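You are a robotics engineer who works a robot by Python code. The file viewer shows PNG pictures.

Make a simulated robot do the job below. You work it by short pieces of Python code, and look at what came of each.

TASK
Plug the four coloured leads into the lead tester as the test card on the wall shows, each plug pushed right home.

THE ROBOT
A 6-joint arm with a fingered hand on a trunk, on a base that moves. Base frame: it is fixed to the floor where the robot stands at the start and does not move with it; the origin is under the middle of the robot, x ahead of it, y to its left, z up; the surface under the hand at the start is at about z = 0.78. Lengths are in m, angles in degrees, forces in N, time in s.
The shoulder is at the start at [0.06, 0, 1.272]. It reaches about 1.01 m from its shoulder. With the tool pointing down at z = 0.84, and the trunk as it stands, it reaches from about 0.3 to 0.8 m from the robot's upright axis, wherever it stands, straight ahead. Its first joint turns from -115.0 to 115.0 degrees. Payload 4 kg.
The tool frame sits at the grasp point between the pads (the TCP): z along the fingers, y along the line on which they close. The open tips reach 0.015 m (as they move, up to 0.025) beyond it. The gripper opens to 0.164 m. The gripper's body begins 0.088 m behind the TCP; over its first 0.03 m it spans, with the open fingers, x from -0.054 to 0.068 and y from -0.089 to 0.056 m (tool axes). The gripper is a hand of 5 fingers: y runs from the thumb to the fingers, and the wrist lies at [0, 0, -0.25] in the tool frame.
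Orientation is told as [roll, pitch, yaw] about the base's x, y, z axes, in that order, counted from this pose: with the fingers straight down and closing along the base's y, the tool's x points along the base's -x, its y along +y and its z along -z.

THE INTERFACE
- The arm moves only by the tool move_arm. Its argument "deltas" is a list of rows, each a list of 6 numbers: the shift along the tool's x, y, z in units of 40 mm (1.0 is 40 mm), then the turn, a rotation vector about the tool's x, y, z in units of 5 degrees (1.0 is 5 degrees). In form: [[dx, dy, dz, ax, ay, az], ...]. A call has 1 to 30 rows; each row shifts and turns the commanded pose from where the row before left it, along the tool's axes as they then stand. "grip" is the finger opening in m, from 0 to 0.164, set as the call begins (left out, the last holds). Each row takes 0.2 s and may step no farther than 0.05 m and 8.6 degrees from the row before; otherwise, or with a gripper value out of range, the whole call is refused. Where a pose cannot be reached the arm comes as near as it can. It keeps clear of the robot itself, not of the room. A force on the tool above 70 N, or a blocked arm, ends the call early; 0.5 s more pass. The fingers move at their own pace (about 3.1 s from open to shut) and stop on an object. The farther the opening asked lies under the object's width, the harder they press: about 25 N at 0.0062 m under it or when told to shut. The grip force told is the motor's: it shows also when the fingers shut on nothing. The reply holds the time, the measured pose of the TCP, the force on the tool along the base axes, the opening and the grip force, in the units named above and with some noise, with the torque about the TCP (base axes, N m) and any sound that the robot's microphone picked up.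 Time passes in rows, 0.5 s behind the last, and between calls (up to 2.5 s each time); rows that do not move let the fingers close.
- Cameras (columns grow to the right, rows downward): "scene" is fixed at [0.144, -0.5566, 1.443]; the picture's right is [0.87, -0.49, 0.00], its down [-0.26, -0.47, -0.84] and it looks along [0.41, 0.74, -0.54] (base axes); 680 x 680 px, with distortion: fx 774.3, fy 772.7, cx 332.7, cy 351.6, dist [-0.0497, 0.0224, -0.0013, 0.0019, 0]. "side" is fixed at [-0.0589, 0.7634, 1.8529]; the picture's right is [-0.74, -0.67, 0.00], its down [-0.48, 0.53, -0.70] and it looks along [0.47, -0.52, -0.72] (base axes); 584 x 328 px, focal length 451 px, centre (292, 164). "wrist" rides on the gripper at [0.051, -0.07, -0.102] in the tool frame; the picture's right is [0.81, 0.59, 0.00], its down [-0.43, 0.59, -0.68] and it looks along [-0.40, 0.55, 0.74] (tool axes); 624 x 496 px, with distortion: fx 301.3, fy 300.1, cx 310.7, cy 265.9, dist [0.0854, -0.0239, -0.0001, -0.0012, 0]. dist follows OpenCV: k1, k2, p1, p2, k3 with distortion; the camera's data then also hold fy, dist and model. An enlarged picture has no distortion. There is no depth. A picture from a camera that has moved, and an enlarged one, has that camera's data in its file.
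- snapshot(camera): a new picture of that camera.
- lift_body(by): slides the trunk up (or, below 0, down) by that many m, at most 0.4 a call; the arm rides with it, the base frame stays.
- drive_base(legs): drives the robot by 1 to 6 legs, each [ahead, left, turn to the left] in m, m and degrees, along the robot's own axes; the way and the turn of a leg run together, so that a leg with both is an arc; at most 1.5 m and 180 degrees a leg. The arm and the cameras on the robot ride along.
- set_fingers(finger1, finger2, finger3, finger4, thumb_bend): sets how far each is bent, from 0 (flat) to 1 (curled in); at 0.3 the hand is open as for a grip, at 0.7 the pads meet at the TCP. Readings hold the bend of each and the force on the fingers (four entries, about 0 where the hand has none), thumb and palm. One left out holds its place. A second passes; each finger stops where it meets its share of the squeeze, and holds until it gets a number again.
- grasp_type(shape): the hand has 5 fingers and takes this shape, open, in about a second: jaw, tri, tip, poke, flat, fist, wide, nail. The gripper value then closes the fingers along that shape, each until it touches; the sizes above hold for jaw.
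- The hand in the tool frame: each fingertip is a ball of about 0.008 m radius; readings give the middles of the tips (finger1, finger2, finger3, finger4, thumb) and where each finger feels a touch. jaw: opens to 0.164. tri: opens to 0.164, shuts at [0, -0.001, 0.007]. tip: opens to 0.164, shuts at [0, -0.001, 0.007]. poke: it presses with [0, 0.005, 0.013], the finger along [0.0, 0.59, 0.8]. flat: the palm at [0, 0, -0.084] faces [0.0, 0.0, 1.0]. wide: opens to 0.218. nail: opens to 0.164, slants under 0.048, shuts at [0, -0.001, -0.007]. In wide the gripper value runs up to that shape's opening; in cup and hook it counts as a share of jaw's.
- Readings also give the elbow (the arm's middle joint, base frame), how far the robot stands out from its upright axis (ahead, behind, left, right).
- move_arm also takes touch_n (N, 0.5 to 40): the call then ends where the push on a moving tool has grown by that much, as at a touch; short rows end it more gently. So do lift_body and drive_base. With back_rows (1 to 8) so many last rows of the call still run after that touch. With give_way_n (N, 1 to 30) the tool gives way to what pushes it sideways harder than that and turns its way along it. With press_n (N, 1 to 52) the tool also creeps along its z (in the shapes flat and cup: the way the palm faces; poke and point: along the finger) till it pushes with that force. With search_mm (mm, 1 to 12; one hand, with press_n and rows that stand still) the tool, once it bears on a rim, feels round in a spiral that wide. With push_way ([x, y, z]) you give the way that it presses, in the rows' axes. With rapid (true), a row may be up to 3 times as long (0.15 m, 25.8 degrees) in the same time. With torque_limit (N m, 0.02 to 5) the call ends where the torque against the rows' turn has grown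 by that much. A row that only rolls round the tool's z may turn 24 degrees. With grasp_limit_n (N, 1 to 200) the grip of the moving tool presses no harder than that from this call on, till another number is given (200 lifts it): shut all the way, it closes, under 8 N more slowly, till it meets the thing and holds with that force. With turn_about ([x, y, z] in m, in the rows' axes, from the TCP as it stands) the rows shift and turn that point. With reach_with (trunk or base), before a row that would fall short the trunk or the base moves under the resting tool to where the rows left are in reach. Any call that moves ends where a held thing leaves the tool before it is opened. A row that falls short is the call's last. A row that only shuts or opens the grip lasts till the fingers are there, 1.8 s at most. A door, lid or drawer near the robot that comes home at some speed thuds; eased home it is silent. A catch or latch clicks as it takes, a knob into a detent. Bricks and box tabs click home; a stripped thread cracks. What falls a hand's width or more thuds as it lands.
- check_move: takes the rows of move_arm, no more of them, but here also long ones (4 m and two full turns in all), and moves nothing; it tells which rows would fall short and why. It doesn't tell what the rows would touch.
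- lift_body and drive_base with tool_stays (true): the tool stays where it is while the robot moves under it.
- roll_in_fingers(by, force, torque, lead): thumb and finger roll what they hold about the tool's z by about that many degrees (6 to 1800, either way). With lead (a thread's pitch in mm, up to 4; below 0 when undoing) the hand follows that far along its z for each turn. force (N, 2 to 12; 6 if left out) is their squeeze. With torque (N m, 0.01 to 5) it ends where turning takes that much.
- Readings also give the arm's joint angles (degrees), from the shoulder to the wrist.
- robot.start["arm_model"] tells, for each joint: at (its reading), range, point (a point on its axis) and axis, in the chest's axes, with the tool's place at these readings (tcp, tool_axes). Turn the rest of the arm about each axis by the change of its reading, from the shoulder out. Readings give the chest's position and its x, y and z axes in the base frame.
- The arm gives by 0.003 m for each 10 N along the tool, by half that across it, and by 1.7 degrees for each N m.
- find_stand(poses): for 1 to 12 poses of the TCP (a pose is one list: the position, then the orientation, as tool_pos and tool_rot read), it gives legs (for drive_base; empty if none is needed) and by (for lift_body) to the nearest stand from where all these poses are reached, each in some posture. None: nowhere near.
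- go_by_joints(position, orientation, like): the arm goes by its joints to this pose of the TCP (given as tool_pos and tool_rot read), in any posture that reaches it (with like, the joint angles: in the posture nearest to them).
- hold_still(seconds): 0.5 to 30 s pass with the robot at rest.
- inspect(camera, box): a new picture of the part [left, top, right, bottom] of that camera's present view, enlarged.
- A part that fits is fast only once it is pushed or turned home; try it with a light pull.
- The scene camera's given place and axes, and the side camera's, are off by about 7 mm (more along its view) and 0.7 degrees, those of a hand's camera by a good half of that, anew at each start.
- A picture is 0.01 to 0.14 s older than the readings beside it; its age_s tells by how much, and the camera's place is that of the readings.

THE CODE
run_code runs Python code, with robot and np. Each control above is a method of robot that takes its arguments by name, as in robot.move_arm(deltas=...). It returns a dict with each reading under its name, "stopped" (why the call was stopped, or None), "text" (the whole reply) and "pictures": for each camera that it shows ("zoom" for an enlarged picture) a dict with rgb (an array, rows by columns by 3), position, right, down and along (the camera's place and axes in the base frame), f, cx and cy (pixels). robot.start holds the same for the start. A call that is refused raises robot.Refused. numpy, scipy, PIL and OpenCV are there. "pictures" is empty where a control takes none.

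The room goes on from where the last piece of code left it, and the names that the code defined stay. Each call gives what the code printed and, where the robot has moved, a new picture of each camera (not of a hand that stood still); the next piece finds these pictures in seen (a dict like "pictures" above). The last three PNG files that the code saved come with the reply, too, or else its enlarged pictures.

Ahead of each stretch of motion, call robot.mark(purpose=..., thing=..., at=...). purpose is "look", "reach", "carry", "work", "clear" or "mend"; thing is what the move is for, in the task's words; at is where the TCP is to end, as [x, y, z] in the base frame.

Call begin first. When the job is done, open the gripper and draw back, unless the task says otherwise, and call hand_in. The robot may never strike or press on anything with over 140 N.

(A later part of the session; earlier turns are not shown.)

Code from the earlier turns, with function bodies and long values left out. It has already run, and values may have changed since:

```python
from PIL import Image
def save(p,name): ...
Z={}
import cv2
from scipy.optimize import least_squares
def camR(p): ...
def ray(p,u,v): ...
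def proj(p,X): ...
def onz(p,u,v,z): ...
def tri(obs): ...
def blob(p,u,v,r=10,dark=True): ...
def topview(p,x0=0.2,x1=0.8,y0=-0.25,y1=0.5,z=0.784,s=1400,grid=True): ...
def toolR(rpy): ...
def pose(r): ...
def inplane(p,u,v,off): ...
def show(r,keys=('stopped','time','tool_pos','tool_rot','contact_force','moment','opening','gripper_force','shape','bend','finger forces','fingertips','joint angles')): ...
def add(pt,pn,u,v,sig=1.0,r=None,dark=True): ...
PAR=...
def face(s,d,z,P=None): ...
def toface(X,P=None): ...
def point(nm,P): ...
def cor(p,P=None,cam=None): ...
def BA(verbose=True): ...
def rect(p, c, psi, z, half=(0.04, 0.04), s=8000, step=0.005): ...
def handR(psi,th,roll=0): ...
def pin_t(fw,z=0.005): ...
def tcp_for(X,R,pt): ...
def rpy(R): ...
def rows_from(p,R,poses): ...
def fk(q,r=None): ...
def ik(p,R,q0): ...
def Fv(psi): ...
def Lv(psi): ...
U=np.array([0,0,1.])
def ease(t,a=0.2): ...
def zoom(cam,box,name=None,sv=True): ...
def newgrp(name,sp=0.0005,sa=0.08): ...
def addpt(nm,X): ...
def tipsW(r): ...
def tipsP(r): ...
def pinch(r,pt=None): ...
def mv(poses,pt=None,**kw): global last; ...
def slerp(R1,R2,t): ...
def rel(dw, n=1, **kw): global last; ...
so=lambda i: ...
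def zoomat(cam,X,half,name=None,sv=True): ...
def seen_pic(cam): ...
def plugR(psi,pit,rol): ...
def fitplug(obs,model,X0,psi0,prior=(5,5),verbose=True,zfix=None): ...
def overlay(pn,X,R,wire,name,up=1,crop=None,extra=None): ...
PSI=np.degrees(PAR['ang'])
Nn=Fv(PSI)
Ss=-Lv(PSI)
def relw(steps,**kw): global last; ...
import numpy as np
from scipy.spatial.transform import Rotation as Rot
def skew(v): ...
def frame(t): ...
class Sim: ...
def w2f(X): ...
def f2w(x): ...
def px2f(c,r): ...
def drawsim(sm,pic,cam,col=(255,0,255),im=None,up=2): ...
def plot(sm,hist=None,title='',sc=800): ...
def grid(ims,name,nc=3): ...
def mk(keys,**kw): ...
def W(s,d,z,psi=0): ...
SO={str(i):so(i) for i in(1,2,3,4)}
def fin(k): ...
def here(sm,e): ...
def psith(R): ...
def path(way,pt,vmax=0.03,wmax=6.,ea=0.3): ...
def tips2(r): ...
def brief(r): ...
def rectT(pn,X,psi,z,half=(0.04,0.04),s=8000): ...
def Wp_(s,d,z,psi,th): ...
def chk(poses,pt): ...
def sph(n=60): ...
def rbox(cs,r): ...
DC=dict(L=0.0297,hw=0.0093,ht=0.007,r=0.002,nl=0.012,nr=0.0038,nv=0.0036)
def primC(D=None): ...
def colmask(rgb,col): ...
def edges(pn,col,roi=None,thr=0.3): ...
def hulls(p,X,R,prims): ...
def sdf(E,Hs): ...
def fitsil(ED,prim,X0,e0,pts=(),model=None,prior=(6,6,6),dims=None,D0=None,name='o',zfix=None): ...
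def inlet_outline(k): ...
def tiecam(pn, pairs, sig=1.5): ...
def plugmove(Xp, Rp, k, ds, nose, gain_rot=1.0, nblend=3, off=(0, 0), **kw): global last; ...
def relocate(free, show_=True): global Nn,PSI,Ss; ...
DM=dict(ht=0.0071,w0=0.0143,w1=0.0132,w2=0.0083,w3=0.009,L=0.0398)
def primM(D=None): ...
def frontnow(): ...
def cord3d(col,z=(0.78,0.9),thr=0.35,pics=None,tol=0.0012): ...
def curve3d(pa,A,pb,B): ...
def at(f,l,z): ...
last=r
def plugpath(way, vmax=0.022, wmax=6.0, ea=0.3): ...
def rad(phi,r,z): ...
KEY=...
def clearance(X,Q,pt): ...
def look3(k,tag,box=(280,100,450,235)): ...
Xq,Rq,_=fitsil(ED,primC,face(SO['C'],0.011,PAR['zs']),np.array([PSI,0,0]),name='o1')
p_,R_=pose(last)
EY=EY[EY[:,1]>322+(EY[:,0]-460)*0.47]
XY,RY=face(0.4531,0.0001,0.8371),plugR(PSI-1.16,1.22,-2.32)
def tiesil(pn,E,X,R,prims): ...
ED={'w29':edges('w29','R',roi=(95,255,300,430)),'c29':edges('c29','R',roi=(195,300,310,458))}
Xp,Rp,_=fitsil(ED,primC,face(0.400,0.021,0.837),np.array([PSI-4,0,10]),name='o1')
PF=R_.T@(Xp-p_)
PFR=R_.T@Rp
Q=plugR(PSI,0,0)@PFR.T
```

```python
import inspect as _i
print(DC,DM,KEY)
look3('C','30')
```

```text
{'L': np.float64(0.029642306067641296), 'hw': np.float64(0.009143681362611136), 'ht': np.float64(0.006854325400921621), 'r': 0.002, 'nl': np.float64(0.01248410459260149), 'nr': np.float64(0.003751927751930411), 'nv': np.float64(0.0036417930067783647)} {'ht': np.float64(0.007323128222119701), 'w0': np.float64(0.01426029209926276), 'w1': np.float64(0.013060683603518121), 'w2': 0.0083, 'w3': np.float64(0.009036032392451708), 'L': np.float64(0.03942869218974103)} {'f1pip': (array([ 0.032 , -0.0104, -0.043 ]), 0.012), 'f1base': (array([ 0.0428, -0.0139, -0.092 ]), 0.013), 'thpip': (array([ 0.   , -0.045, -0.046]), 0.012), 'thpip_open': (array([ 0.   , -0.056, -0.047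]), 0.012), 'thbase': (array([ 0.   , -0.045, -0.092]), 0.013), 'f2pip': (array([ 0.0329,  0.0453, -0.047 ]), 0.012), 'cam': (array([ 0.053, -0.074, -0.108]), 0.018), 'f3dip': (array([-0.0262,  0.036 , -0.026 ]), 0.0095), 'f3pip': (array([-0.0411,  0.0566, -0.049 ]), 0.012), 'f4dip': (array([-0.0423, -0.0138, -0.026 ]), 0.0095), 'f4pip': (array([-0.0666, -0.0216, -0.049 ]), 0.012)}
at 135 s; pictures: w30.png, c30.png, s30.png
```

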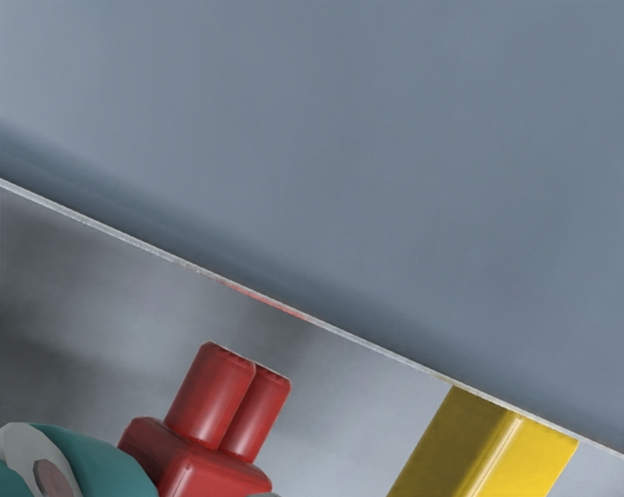

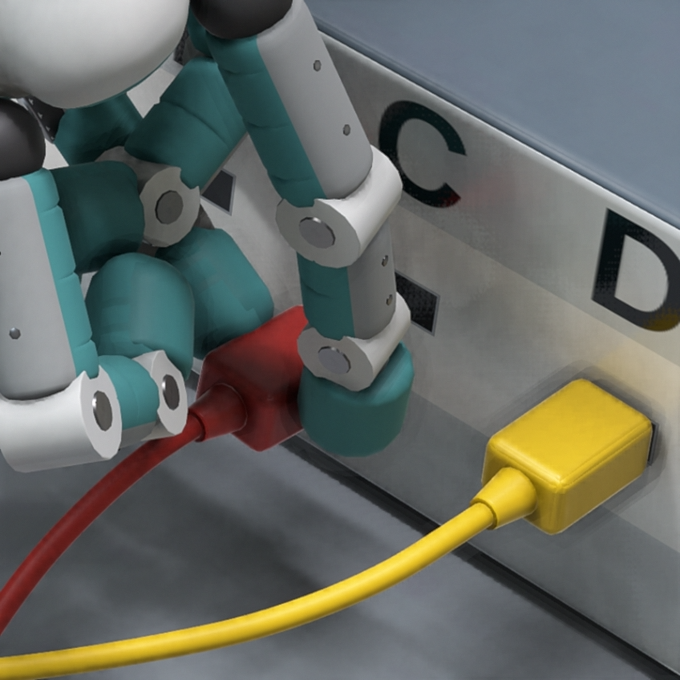

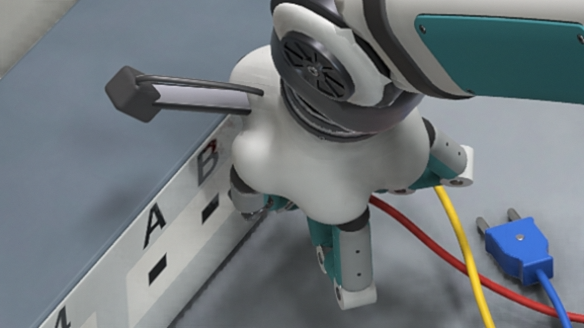

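```python
zoom('wrist',(280,140,450,275),'w30'); zoomat('scene',face(SO['C'],0.025,PAR['zs']),56,'c30'); 
p=robot.snapshot(camera='scene')['pictures']['scene']; save(p,'full.png')
```

```text
at 135 s; pictures: w30.png, c30.png, full.png
```

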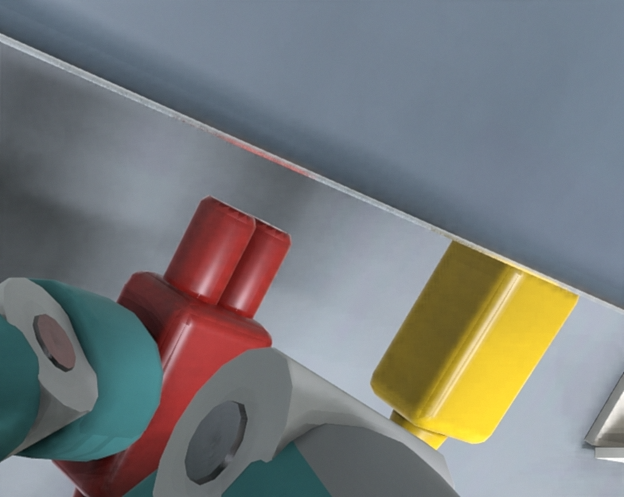

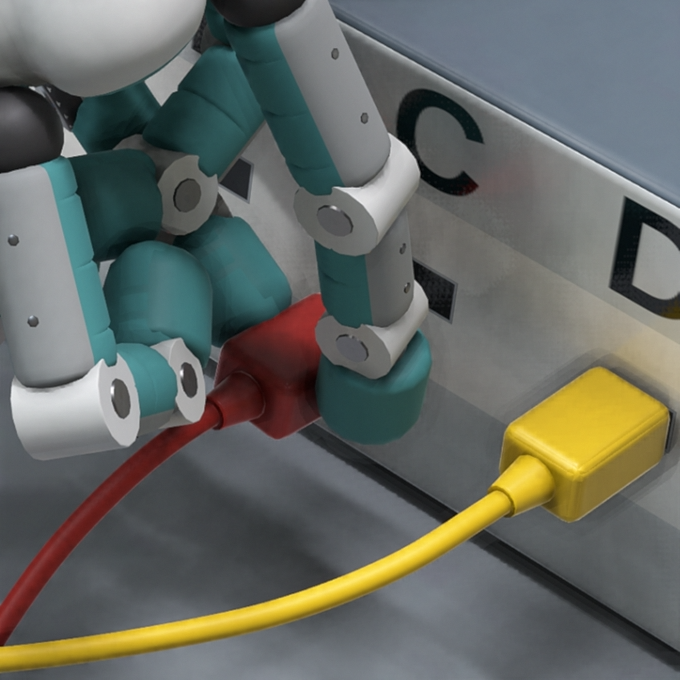

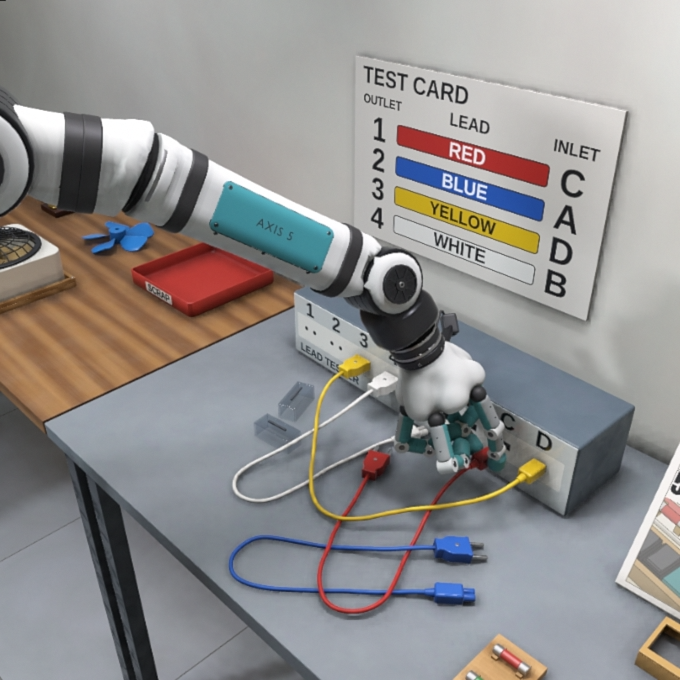

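```python
Ey=edges('c30','Y',roi=(505,360,680,525)); 
Ey=Ey[~((Ey[:,0]<560)&(Ey[:,1]>450))]
XY,RY,_=fitsil({'c30':Ey},primC,face(SO['D'],0.0005,PAR['zs']),np.array([PSI,0,0]),prior=(0.3,0.3,0.3),zfix=PAR['zs'],name='o0')
E=edges('w30','Y',roi=(360,230,590,450))
# drop the points along the tester's top edge and along the finger
ln=lambda a,b,P:((b[0]-a[0])*(P[:,1]-a[1])-(b[1]-a[1])*(P[:,0]-a[0]))/np.hypot(b[0]-a[0],b[1]-a[1])
E=E[ln((452,238),(578,293),E)>10]; E=E[~((E[:,0]<452)&(E[:,1]>405))]
tiesil('w30',E,XY,RY,primC())
fitsil({'w30':E},primC,XY,np.array([PSI,0,0]),prior=(0.1,0.1,0.1),zfix=PAR['zs'],name='o1')
c=cor(Z['w30']); print(proj(c,np.array([face(s,0,PAR['ztop']) for s in (0.385,0.40,0.42,0.44)])))
ED={'w30':edges('w30','R',roi=(110,185,300,345)),'c30':edges('c30','R',roi=(212,285,326,445))}
Xp,Rp,_=fitsil(ED,primC,face(0.400,0.021,0.837),np.array([PSI-4,0,10]),prior=(10,10,10),name='o2')
```

```text
front sdz [0.4531 0.0004 0.8369] psi-PSI,pitch,roll [-1.29  0.2   0.04]  {'c30': (127, 0.78)}
tie [ 1.93 -4.18 -1.05] [-0.14 -0.14  0.1 ] 9.678813417317459
front sdz [ 0.4522 -0.0019  0.8377] psi-PSI,pitch,roll [-2.05  0.01 -0.01]  {'w30': (136, 1.41)}
[[471.0616 325.0275]
 [569.0714 362.0301]
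 [675.6942 402.2844]
 [762.02   434.8757]]
front sdz [0.402  0.0175 0.8357] psi-PSI,pitch,roll [-3.4  -2.06  5.4 ]  {'w30': (150, 0.93), 'c30': (61, 3.12)}
at 135 s; pictures: o0.png, o1.png, o2.png
```

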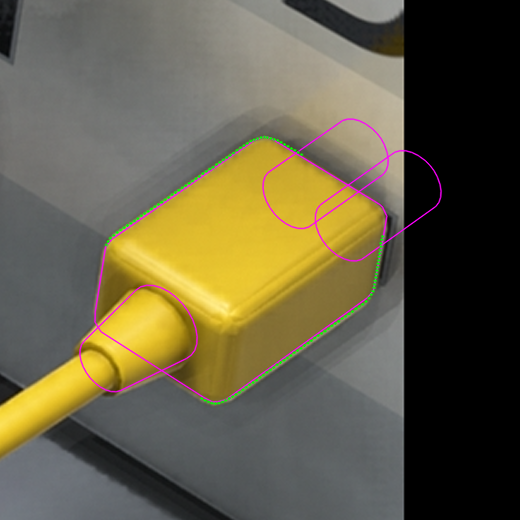

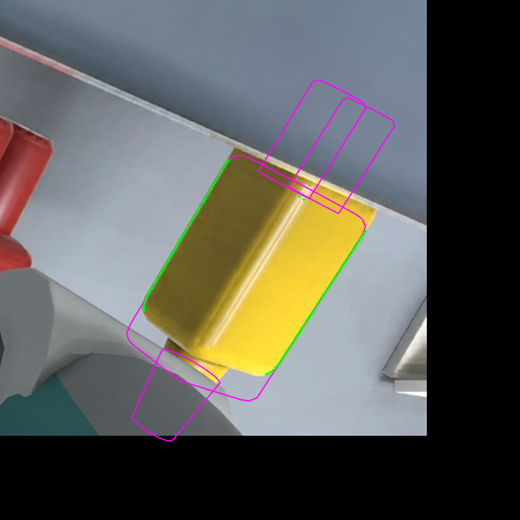

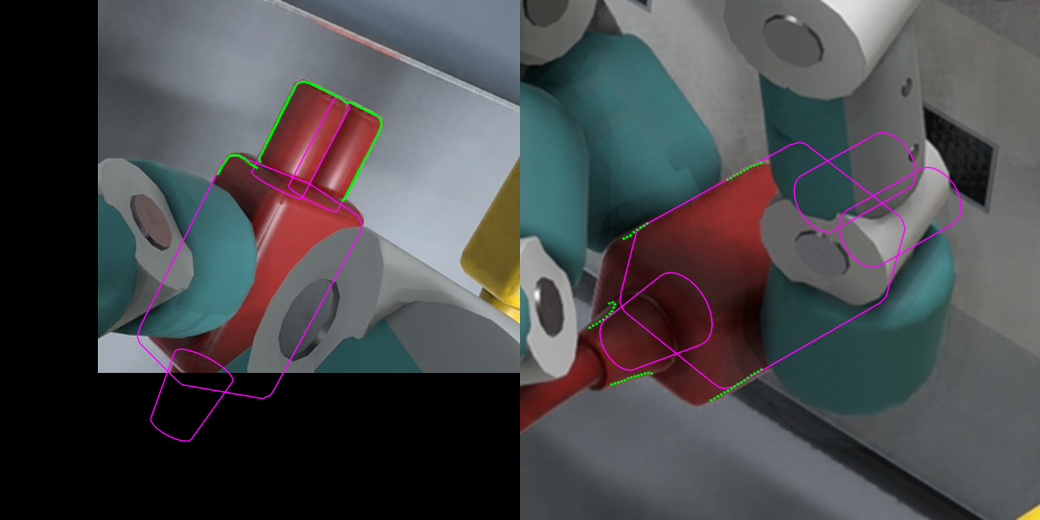

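```python
def ov(pn,items,name,lines=(),up=1.5):
    c=cor(Z[pn]); im=cv2.resize(np.asarray(Z[pn]['rgb']).astype(np.uint8),None,fx=up,fy=up,interpolation=cv2.INTER_CUBIC); T=lambda q:np.round(((q+0.5)*up-0.5)*16).astype(np.int32)
    for X,R,P in items:
        for h in hulls(c,X,R,P): cv2.polylines(im,[T(h)],True,(255,0,255),1,cv2.LINE_AA,4)
    for L in lines: cv2.polylines(im,[T(proj(c,np.array(L)))],False,(0,255,0),1,cv2.LINE_AA,4)
    Image.fromarray(im).save(name+'.png')
Z['w30']['grp']=None
top=[face(s,0,PAR['ztop']) for s in np.arange(0.33,0.46,0.005)]
ov('w30',[(XY,RY,primC())],'o0',[top])
print(toface(cor(Z['w30'])['position']), Z['w30'].get('age_s'))
p=robot.snapshot(camera='wrist')['pictures']['wrist']; p['cam']='wrist'; Z['wf30']=p
ov('wf30',[(XY,RY,primC())],'o1',[top,[face(s,0,PAR['zbot']) for s in np.arange(0.2,0.5,0.005)]],up=2)
```

```text
[ 0.3074 -0.0042  0.9483] 0.025
at 135 s; pictures: o0.png, o1.png
```

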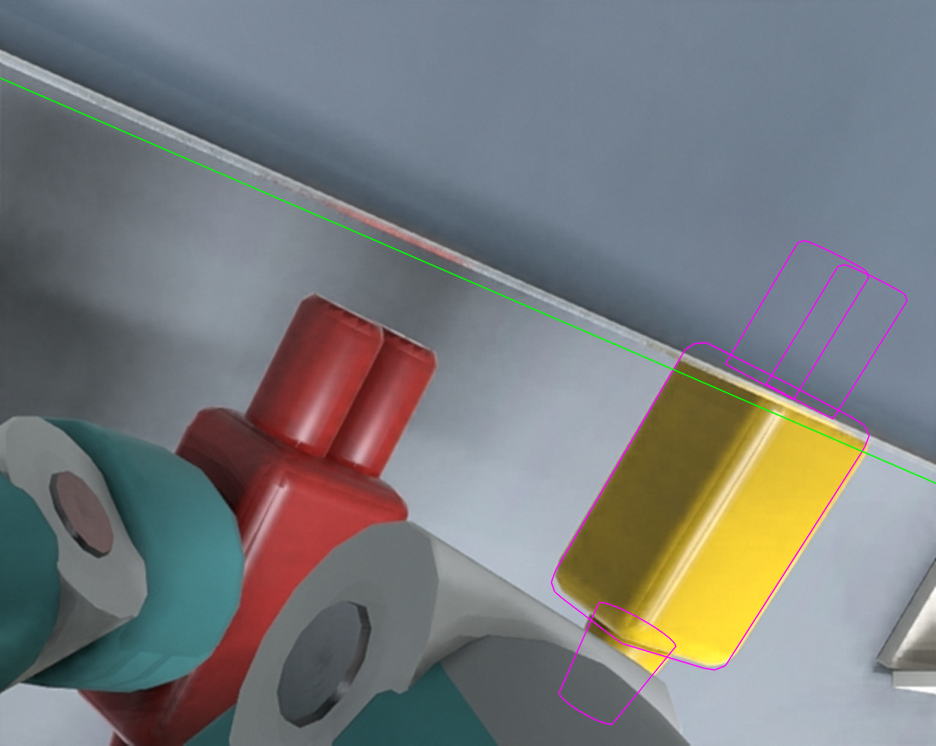

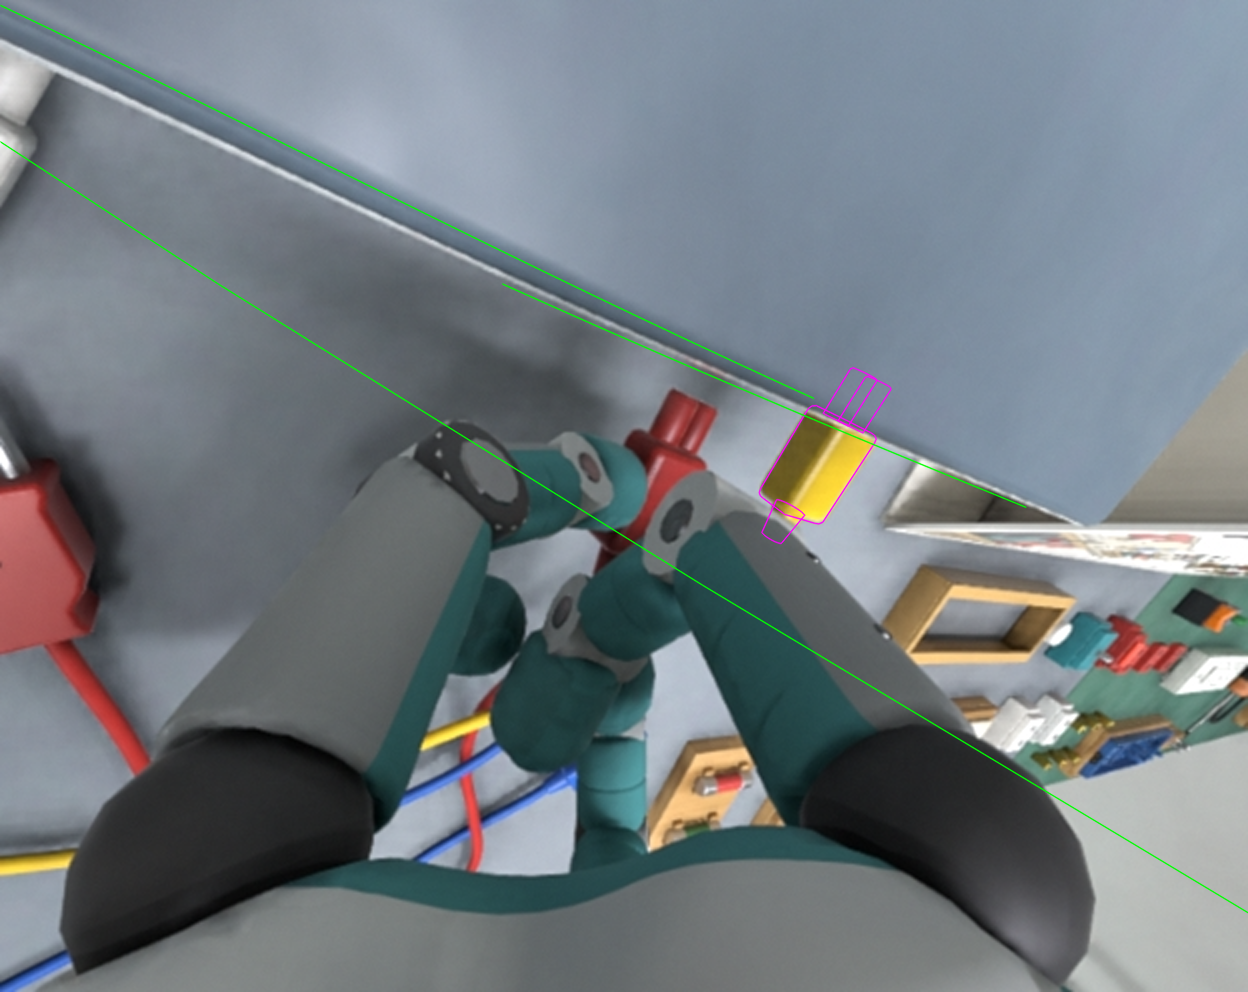

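```python
def tieg(pn,E,X,R,prims,gate=8):
    Z[pn]['grp']=None; d=sdf(E,hulls(cor(Z[pn]),X,R,prims)); E=E[np.abs(d)<gate]; tiesil(pn,E,X,R,prims); return E
E2=tieg('w30',E,XY,RY,primC())
ED={'w30':edges('w30','R',roi=(110,185,300,345)),'c30':edges('c30','R',roi=(212,285,326,445))}
Xp,Rp,_=fitsil(ED,primC,face(0.400,0.021,0.837),np.array([PSI-4,0,10]),prior=(10,10,10),name='o2')
ov('w30',[(XY,RY,primC()),(Xp,Rp,primC())],'o0',[top])
```

```text
tie [-0.04  0.32  1.27] [0.05 0.04 0.05] 0.5086543806946948
front sdz [0.402  0.0233 0.8362] psi-PSI,pitch,roll [-2.27 -3.3   6.09]  {'w30': (171, 1.34), 'c30': (96, 0.94)}
at 135 s; pictures: o2.png, o0.png
```

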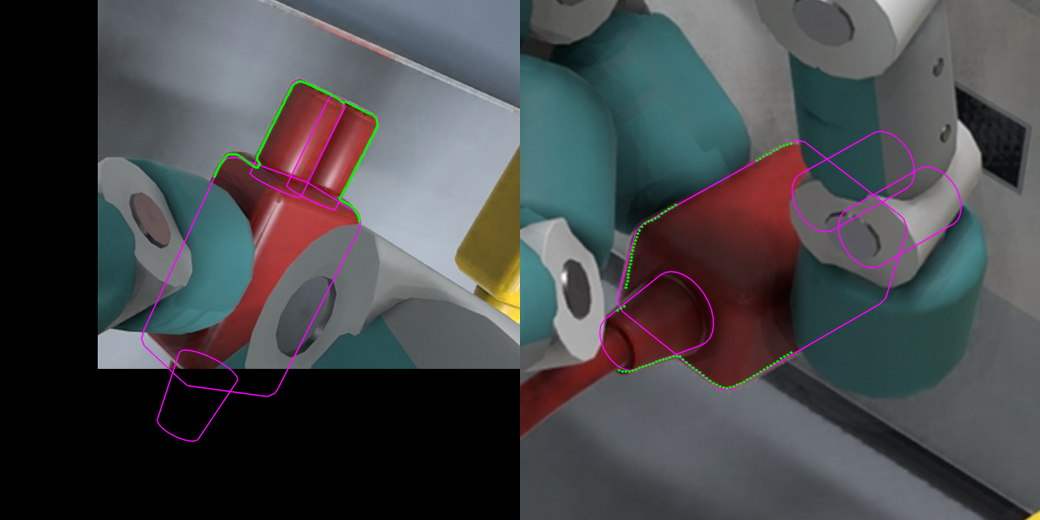

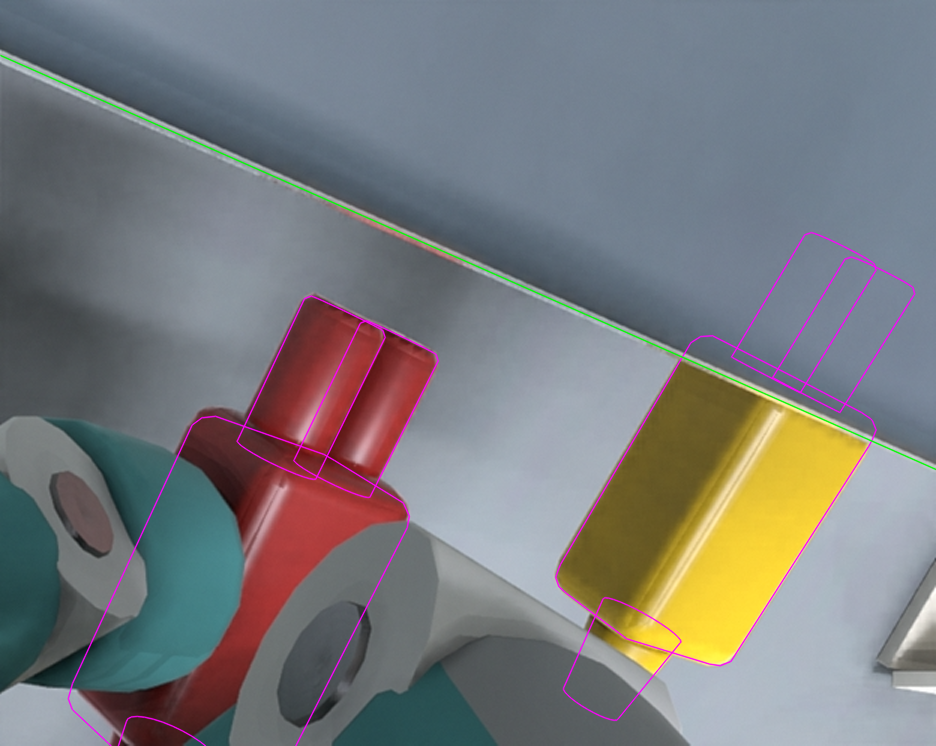

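```python
X_,R_,D_=fitsil(ED,primC,Xp,np.array([PSI-2,-3,6]),prior=(20,20,20),dims=['nl','nr','nv','ht','hw'],D0=DC,name='o1')
print('tip',toface(X_+R_@[D_['nl'],0,0]),toface(Xp+Rp@[DC['nl'],0,0]))
p,R=pose(last); PF=R.T@(Xp-p); PFR=R.T@Rp
Q=plugR(PSI,0,0)@PFR.T; print(psith(Q))
for d in (0.0155,0.004): print(d); clearance(face(SO['C'],d,PAR['zs']),Q,PF)
T=tipsW(last); print([(Rp.T@(t-Xp)).round(4) for t in T])
```

```text
front sdz [0.4018 0.023  0.8362] psi-PSI,pitch,roll [-2.33 -2.6   3.83] {'L': np.float64(0.029642306067641296), 'hw': np.float64(0.008832953569041362), 'ht': np.float64(0.00705966390537072), 'r': 0.002, 'nl': np.float64(0.012085420721320645), 'nr': np.float64(0.003691768441404031), 'nv': np.float64(0.003560414233158285)} {'w30': (168, 1.23), 'c30': (98, 0.6)}
tip [0.4023 0.0109 0.8357] [0.4024 0.0109 0.8354]
(np.float64(2.9707770215827645), np.float64(26.954077359747934), np.float64(-22.929203250160835))
0.0155
   f1pip      s 0.365 d 0.018 z 0.108  gap to tester 0.006
   f1base     s 0.344 d 0.027 z 0.153  gap to tester 0.041
   thpip      s 0.325 d 0.031 z 0.086  gap to tester 0.019
   thpip_open s 0.315 d 0.027 z 0.084  gap to tester 0.015
   thbase     s 0.306 d 0.049 z 0.124  gap to tester 0.039
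   f2pip      s 0.412 d 0.042 z 0.125  gap to tester 0.035
   cam        s 0.288 d -0.001 z 0.157  gap to tester 0.033
   f3dip      s 0.398 d 0.078 z 0.075  gap to tester 0.069
   f3pip      s 0.403 d 0.108 z 0.092  gap to tester 0.096
   f4dip      s 0.350 d 0.071 z 0.055  gap to tester 0.061
   f4pip      s 0.328 d 0.096 z 0.059  gap to tester 0.084
0.004
   f1pip      s 0.365 d 0.007 z 0.108  gap to tester -0.005
   f1base     s 0.344 d 0.015 z 0.153  gap to tester 0.037
   thpip      s 0.325 d 0.019 z 0.086  gap to tester 0.007
   thpip_open s 0.315 d 0.015 z 0.084  gap to tester 0.003
   thbase     s 0.306 d 0.037 z 0.124  gap to tester 0.028
   f2pip      s 0.412 d 0.031 z 0.125  gap to tester 0.024
   cam        s 0.288 d -0.012 z 0.157  gap to tester 0.033
   f3dip      s 0.398 d 0.067 z 0.075  gap to tester 0.057
   f3pip      s 0.403 d 0.097 z 0.092  gap to tester 0.085
   f4dip      s 0.350 d 0.059 z 0.055  gap to tester 0.050
   f4pip      s 0.328 d 0.085 z 0.059  gap to tester 0.073
[array([-0.0543,  0.036 ,  0.0335]), array([-0.0163, -0.0133,  0.0045]), array([-0.0506,  0.0157,  0.0275]), array([-0.0469,  0.0446,  0.015 ]), array([-0.0158,  0.0174,  0.0034])]
at 135 s; pictures: o1.png
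```

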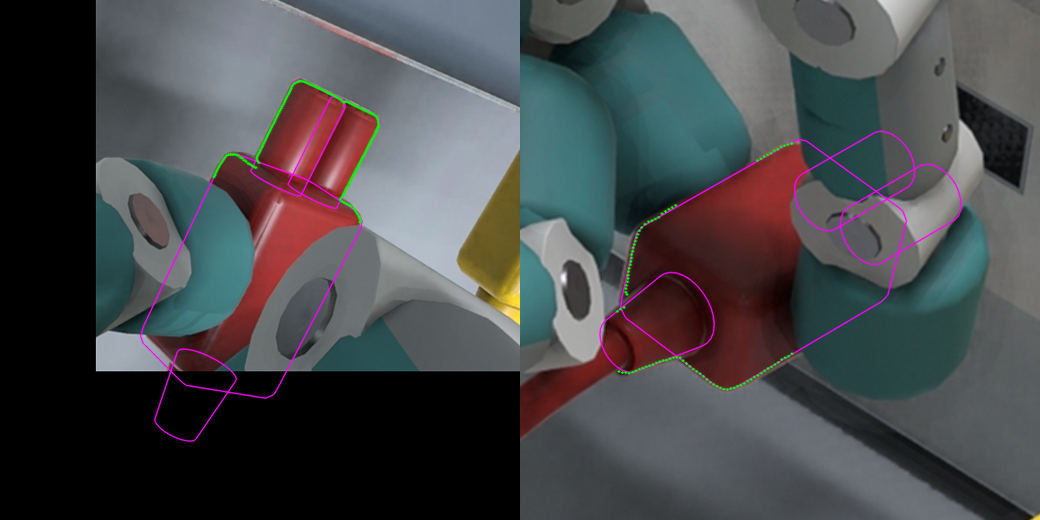

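```python
NL=0.0123
Xp=(Xp+X_)/2; Rp=slerp(Rp,R_,0.5); p,R=pose(last); PF=R.T@(Xp-p); PFR=R.T@Rp
def tipto(tip,Rt,n,nose=NL,**kw):
    # moves the held plug's tip to `tip` and its axes to Rt in n even rows
    global last
    p,R=pose(last); Rp=R@PFR; pt=PF+PFR@[nose,0,0]; t0=p+R@pt
    poses=[(t0+(np.array(tip)-t0)*t,slerp(Rp,Rt,min(1,t*1.25))@PFR.T) for t in np.arange(1,n+1)/n]
    r=robot.move_arm(deltas=rows_from(p,R,[(tcp_for(X,Q,pt),Q) for X,Q in poses]),**kw); last=r; brief(r)
    p,R=pose(r); e=Rot.from_matrix(R@PFR).as_euler('ZYX',degrees=True); print('    tip by readings',toface(p+R@pt),'yaw,pit,rol',np.round([e[0]-PSI,-e[1],e[2]],1)); return r
Rt=plugR(PSI+1.5,2.5,1.5); tip=face(SO['C'],0.0030,PAR['zs']+0.0002)
clearance(tip,Rt@PFR.T,PF+PFR@[NL,0,0])
robot.mark(purpose='carry',thing="red lead's connector to inlet C",at=[float(v) for v in tcp_for(tip,Rt@PFR.T,PF+PFR@[NL,0,0])])
tipto(tip,Rt,5,touch_n=4)
zoom('wrist',(280,140,450,275),'w31'); zoomat('scene',face(SO['C'],0.025,PAR['zs']),56,'c31');
```

```text
f1pip      s 0.368 d 0.021 z 0.109  gap to tester 0.009
   f1base     s 0.350 d 0.032 z 0.155  gap to tester 0.045
   thpip      s 0.328 d 0.034 z 0.088  gap to tester 0.022
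   thpip_open s 0.318 d 0.030 z 0.087  gap to tester 0.018
   thbase     s 0.311 d 0.054 z 0.126  gap to tester 0.044
   f2pip      s 0.417 d 0.044 z 0.123  gap to tester 0.036
   cam        s 0.293 d 0.006 z 0.162  gap to tester 0.039
   f3dip      s 0.401 d 0.079 z 0.073  gap to tester 0.070
   f3pip      s 0.407 d 0.110 z 0.088  gap to tester 0.098
   f4dip      s 0.352 d 0.072 z 0.055  gap to tester 0.063
   f4pip      s 0.331 d 0.098 z 0.059  gap to tester 0.086
stopped None | sdz [0.3872 0.0252 0.8373] | psi,th,roll [  3.89  29.02 -19.79] | F [-0.8, -0.3, -0.2] None M [0.0, -0.02, 0.01] ff [0.1, 8.2, 0.1, 0.0, 8.2, 0.0] bend [1.0, 0.59, 0.75, 0.75, 0.74] t 136.7
    ['touch: [-, [0.0065, 0.0213, 0.0105], -, -, [0.003, 0.0038, 0.0064]]']
    thumb,f2 [ 0.0001 -0.0003  0.0007 -0.0009  0.0281  0.0123] z [0.8399 0.8395]
    tip by readings [0.4016 0.001  0.837 ] yaw,pit,rol [1.6 2.8 1.6]
at 137 s; pictures: scene, wrist, side, w31.png, c31.png
```

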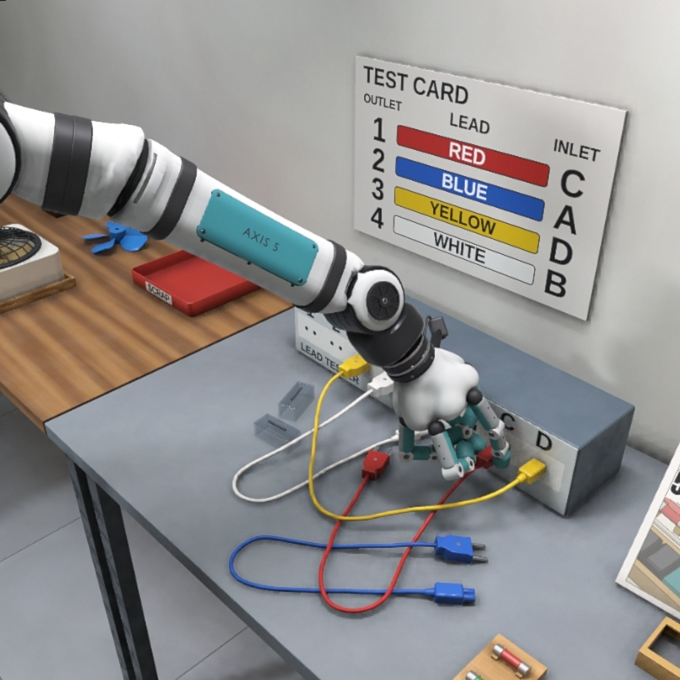

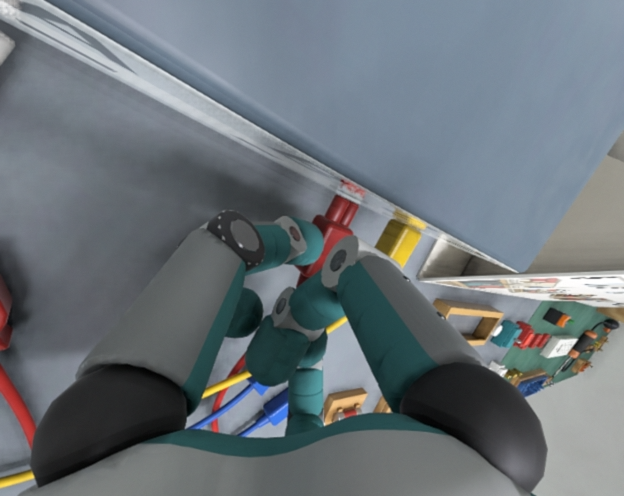

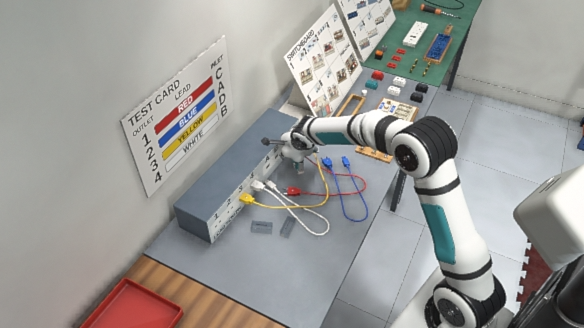

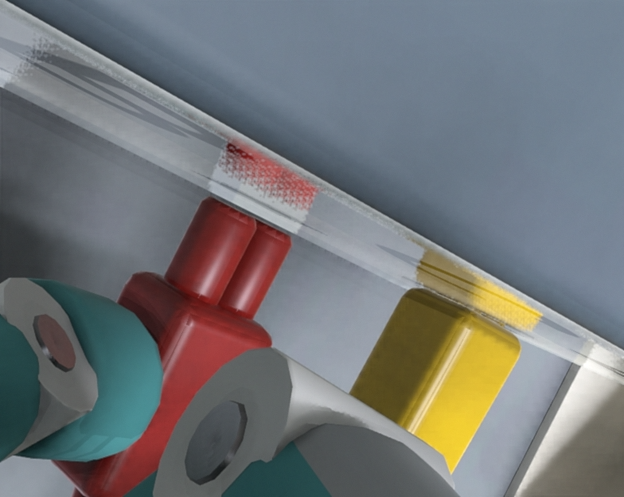

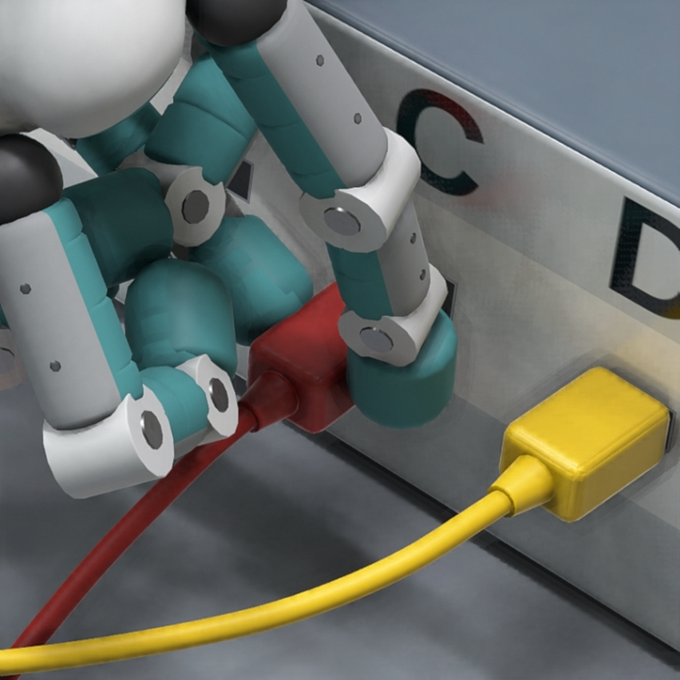

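```python
E=edges('w31','Y',roi=(350,285,525,470)); E=E[ln((410,290),(520,345),E)>3]; E=E[ln((352,395),(452,470),E)<-8]
tieg('w31',E,XY,RY,primC())
Er=edges('w31','R',roi=(110,195,300,345)); Er=Er[ln((215,190),(300,228),Er)>0]
ED={'w31':Er,'c31':edges('c31','R',roi=(243,275,352,440))}
p,R=pose(last); e=Rot.from_matrix(R@PFR).as_euler('ZYX',degrees=True)*[1,-1,1]
Xp,Rp,_=fitsil(ED,primC,p+R@PF,e,prior=(3,3,3),name='o2')
X_,R_,D_=fitsil(ED,primC,p+R@PF,e,prior=(3,3,3),dims=['nl','nr','nv','ht','hw'],D0=DC,name='o1')
print('tip',toface(X_+R_@[D_['nl'],0,0]),toface(Xp+Rp@[DC['nl'],0,0]))
o=inlet_outline('C'); ov('w31',[(XY,RY,primC()),(Xp,Rp,primC())],'o0',[top,np.vstack([o,o[:1]])])
```

```text
tie [ 0.27 -0.05  2.27] [-0.01  0.02  0.02] 0.4545196436612481
front sdz [0.4019 0.016  0.8359] psi-PSI,pitch,roll [0.55 2.58 3.13]  {'w31': (166, 0.81), 'c31': (78, 1.95)}
front sdz [0.4018 0.0158 0.8359] psi-PSI,pitch,roll [0.6  2.99 0.05] {'L': np.float64(0.029642306067641296), 'hw': np.float64(0.009738607045287822), 'ht': np.float64(0.0059746991384330575), 'r': 0.002, 'nl': np.float64(0.012220411356434238), 'nr': np.float64(0.003649797412998171), 'nv': np.float64(0.003561979093511343)} {'w31': (164, 0.54), 'c31': (79, 1.97)}
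tip [0.4017 0.0036 0.8366] [0.4018 0.0035 0.8364]
at 137 s; pictures: o2.png, o1.png, o0.png
```

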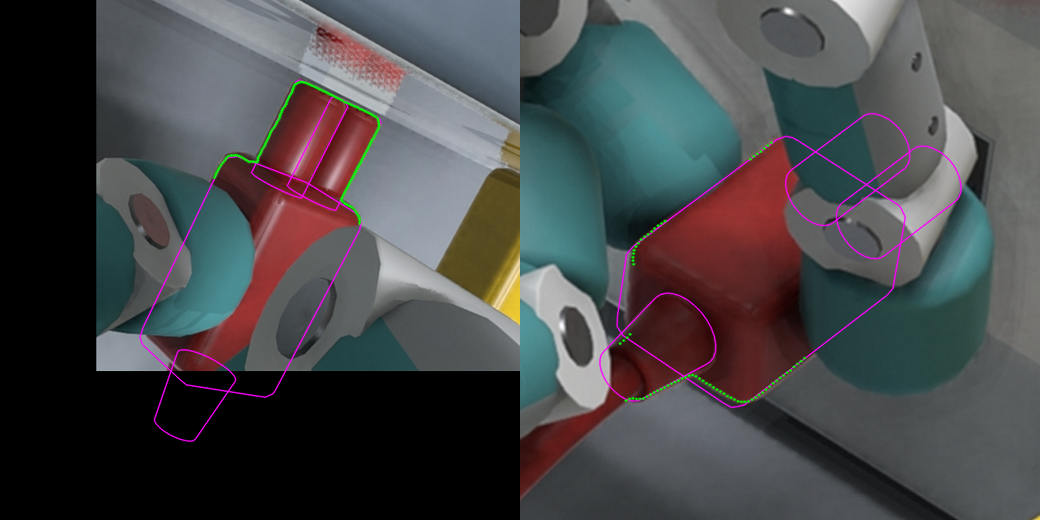

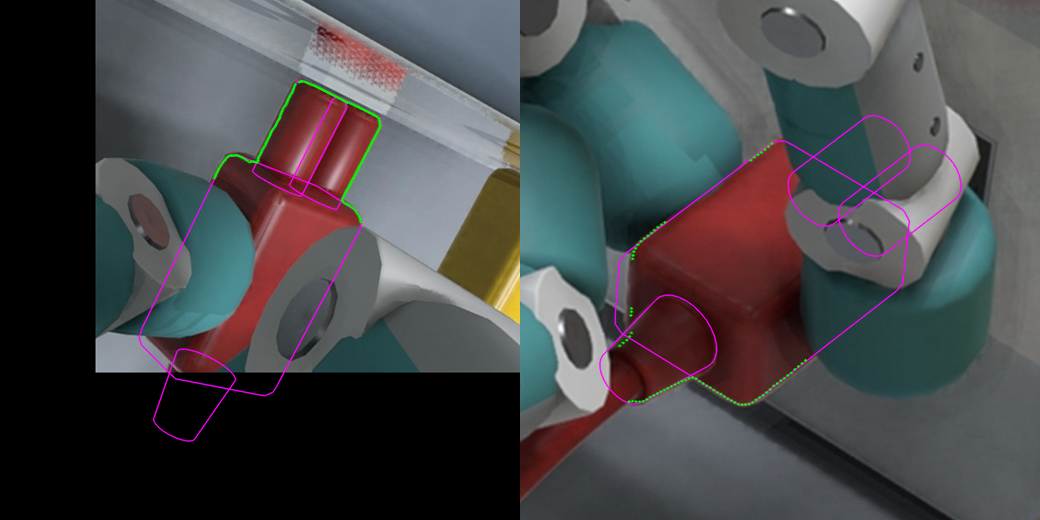

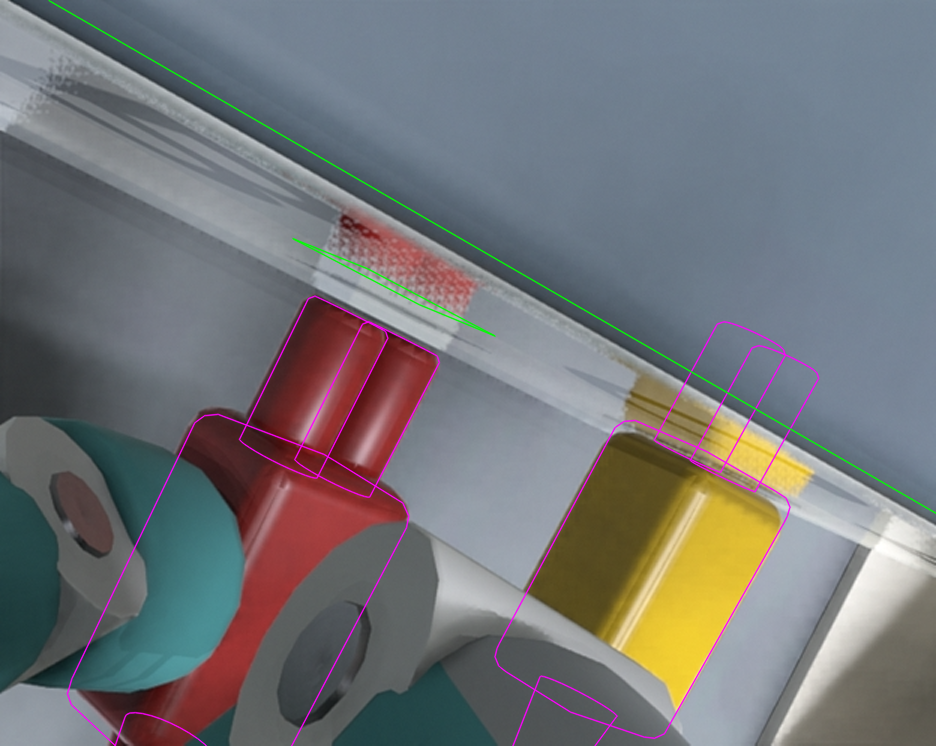

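```python
p,R=pose(last); T=tipsW(last); C0=(T[4]+T[1])/2; C0[2]-=0.002
poses=[]; 
adv=[0.0013,0.0026,0.0039,0.0052,0.0065,0.0075,0.0085,0.0095,0.0103]; til=[0,0,0,0,0.5,2,3.5,5,6.5]
for a,t in zip(adv,til):
    dR=Rot.from_rotvec(Ss*np.radians(t)).as_matrix(); C1=C0+Nn*a+(-0.0003*Ss+0.0002*U)+U*0.0006*min(1,t/5)
    poses.append((C1+dR@(p-C0),dR@R))
print(psith(poses[-1][1])); clearance(poses[-1][0],poses[-1][1],np.zeros(3))
robot.mark(purpose='work',thing="red lead's connector into inlet C",at=[float(v) for v in poses[-1][0]])
r=robot.move_arm(deltas=rows_from(p,R,poses),touch_n=5); last=r; brief(r); print('advance',(pose(r)[0]-p)@Nn,frontnow())
zoom('wrist',(280,140,450,275),'w32'); zoomat('scene',face(SO['C'],0.025,PAR['zs']),56,'c32');
```

```text
(np.float64(1.6490031215517813), np.float64(35.814524212624164), np.float64(-18.72195013877423))
   f1pip      s 0.368 d 0.015 z 0.111  gap to tester 0.004
   f1base     s 0.350 d 0.031 z 0.155  gap to tester 0.045
   thpip      s 0.328 d 0.026 z 0.089  gap to tester 0.014
   thpip_open s 0.318 d 0.021 z 0.088  gap to tester 0.009
   thbase     s 0.311 d 0.050 z 0.124  gap to tester 0.040
   f2pip      s 0.417 d 0.040 z 0.122  gap to tester 0.031
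   cam        s 0.293 d 0.007 z 0.165  gap to tester 0.042
   f3dip      s 0.401 d 0.068 z 0.068  gap to tester 0.059
   f3pip      s 0.408 d 0.100 z 0.079  gap to tester 0.088
   f4dip      s 0.353 d 0.059 z 0.051  gap to tester 0.050
   f4pip      s 0.331 d 0.086 z 0.052  gap to tester 0.074
stopped stopped in row 9: the force on the tool changed by as much as was asked; the commanded pose now lies on the row's line, as far along as the tool got | sdz [0.3879 0.0195 0.8357] | psi,th,roll [  2.01  33.63 -19.21] | F [-2.6, 2.1, 0.8] None M [0.01, 0.01, 0.02] ff [0.0, 8.7, 0.0, 0.0, 10.5, 0.0] bend [1.0, 0.59, 0.75, 0.75, 0.75] t 139.0
    ['touch: [-, [0.005, 0.0217, 0.0112], -, -, [0.0032, 0.0023, 0.0069]]']
    thumb,f2 [ 0.0001 -0.0003  0.0007 -0.0031  0.0279  0.0125] z [0.8379 0.8362]
advance 0.005481481331183109 [0.4027 0.0076 0.8357]
at 139 s; pictures: scene, wrist, side, w32.png, c32.png
```

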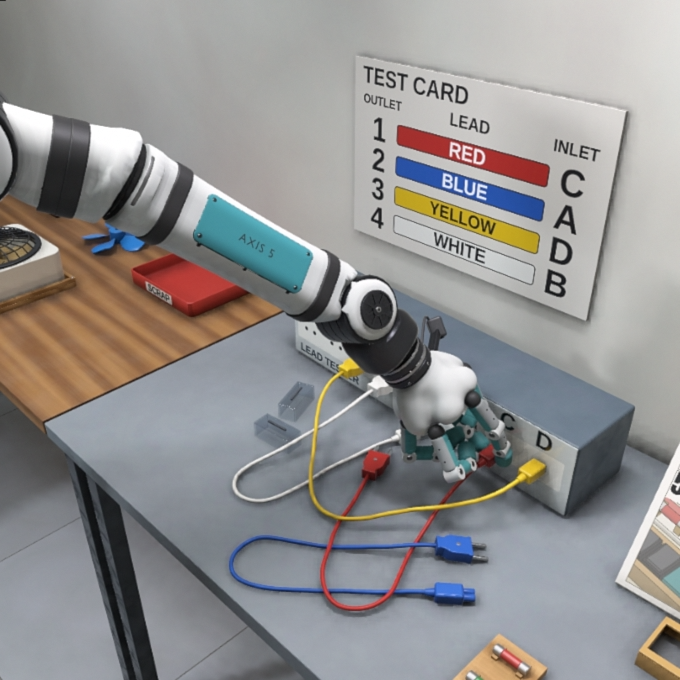

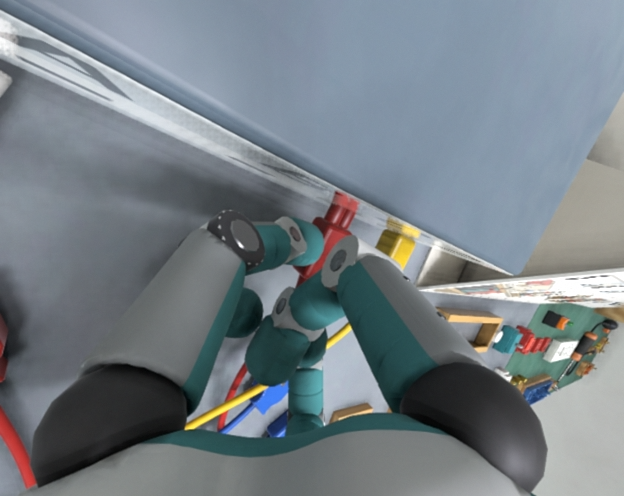

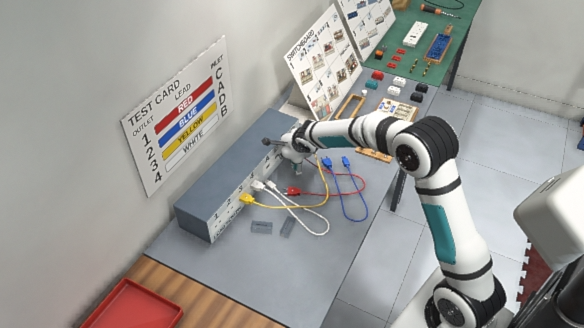

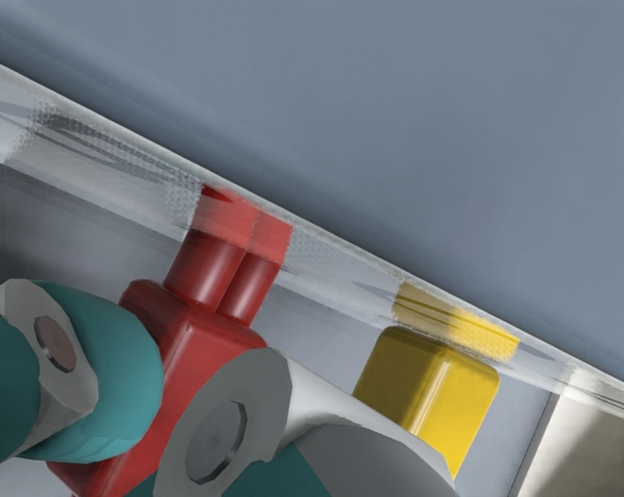

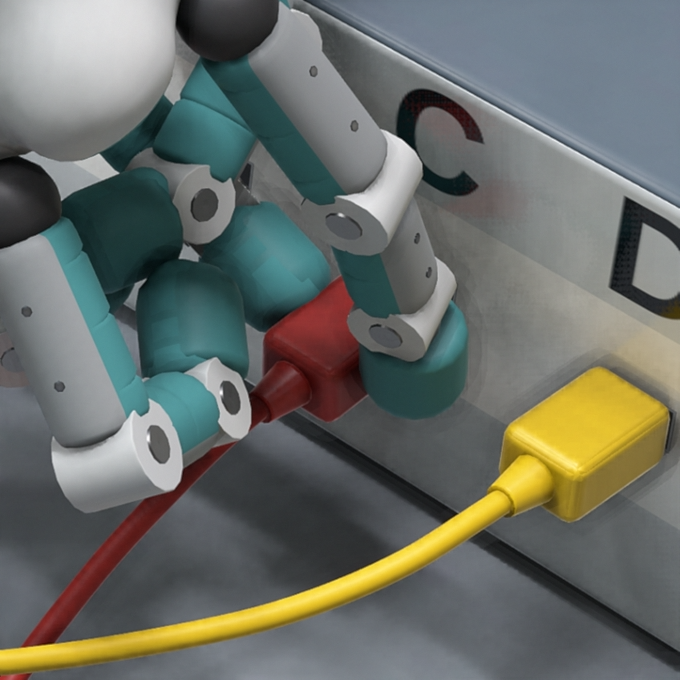

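```python
def tieedge(pn,E,X,R,prims,edgepts,gate=9):
    # tie to a seated plug's outline and to pixels on the tester's top front edge
    Z[pn]['grp']=None; 
    if len(E): E=E[np.abs(sdf(E,hulls(cor(Z[pn]),X,R,prims)))<gate]
    g='t_'+pn; Z[pn]['grp']=g; s0=toface(cor(dict(Z[pn],grp=None))['position'])[0]; A=np.array([face(s0+0.04,0,PAR['ztop']),face(s0+0.10,0,PAR['ztop'])])
    def f(x):
        P=dict(PAR); P.update({'%s_%d'%(g,j):x[j] for j in range(6)}); c=cor(Z[pn],P); a,b=proj(c,A)
        return np.r_[sdf(E,hulls(c,X,R,prims))/4 if len(E) else [],ln(a,b,np.array(edgepts,float))/1.5,x[:3]/0.0008,x[3:]/np.radians(0.15)]
    r=least_squares(f,np.zeros(6),x_scale=1e-3,loss='soft_l1'); PAR.update({'%s_%d'%(g,j):r.x[j] for j in range(6)}); print('tie',(r.x[:3]*1000).round(2),np.degrees(r.x[3:]).round(2),np.std(r.fun[:-6]*4).round(2))
E=edges('w32','Y',roi=(350,320,505,470)); E=E[ln((385,325),(495,372),E)>4]; E=E[ln((352,395),(452,470),E)<-8]
tieedge('w32',E,XY,RY,primC(),[(0,66),(200,173),(400,281),(620,400)])
Er=edges('w32','R',roi=(40,230,300,490)); Er=Er[ln((190,228),(280,265),Er)>5]; Er=Er[(Er[:,1]<345)|((Er[:,0]<75)&(Er[:,1]>468))]
ED={'w32':Er,'c32':edges('c32','R',roi=(262,270,364,428))}
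Xp,Rp,_=fitsil(ED,primC,face(0.402,0.0105,0.836),np.array([PSI,3,2]),prior=(6,6,6),name='o2')
print('tip',toface(Xp+Rp@[NL,0,0])); T=tipsW(last); print([(Rp.T@(t-Xp)).round(4) for t in T[[4,1]]])
F=np.array(last['contact_force']); print('F along s,n,z',F@Ss,F@Nn,F[2])
o=inlet_outline('C'); ov('w32',[(XY,RY,primC()),(Xp,Rp,primC())],'o0',[top,np.vstack([o,o[:1]])]); ov('c32',[(XY,RY,primC()),(Xp,Rp,primC())],'o1',[top,np.vstack([o,o[:1]])])
```

```text
tie [1.09 0.13 1.2 ] [-0.09 -0.18  0.99] 1.43
front sdz [0.4013 0.0088 0.8362] psi-PSI,pitch,roll [-0.17  6.1   4.13]  {'w32': (92, 0.63), 'c32': (84, 1.34)}
tip [ 0.4014 -0.0034  0.8375]
[array([-0.0153,  0.0155,  0.0022]), array([-0.0169, -0.0152,  0.003 ])]
F along s,n,z -2.601919692584208 -2.097621012800573 0.8
at 139 s; pictures: o2.png, o0.png, o1.png
```

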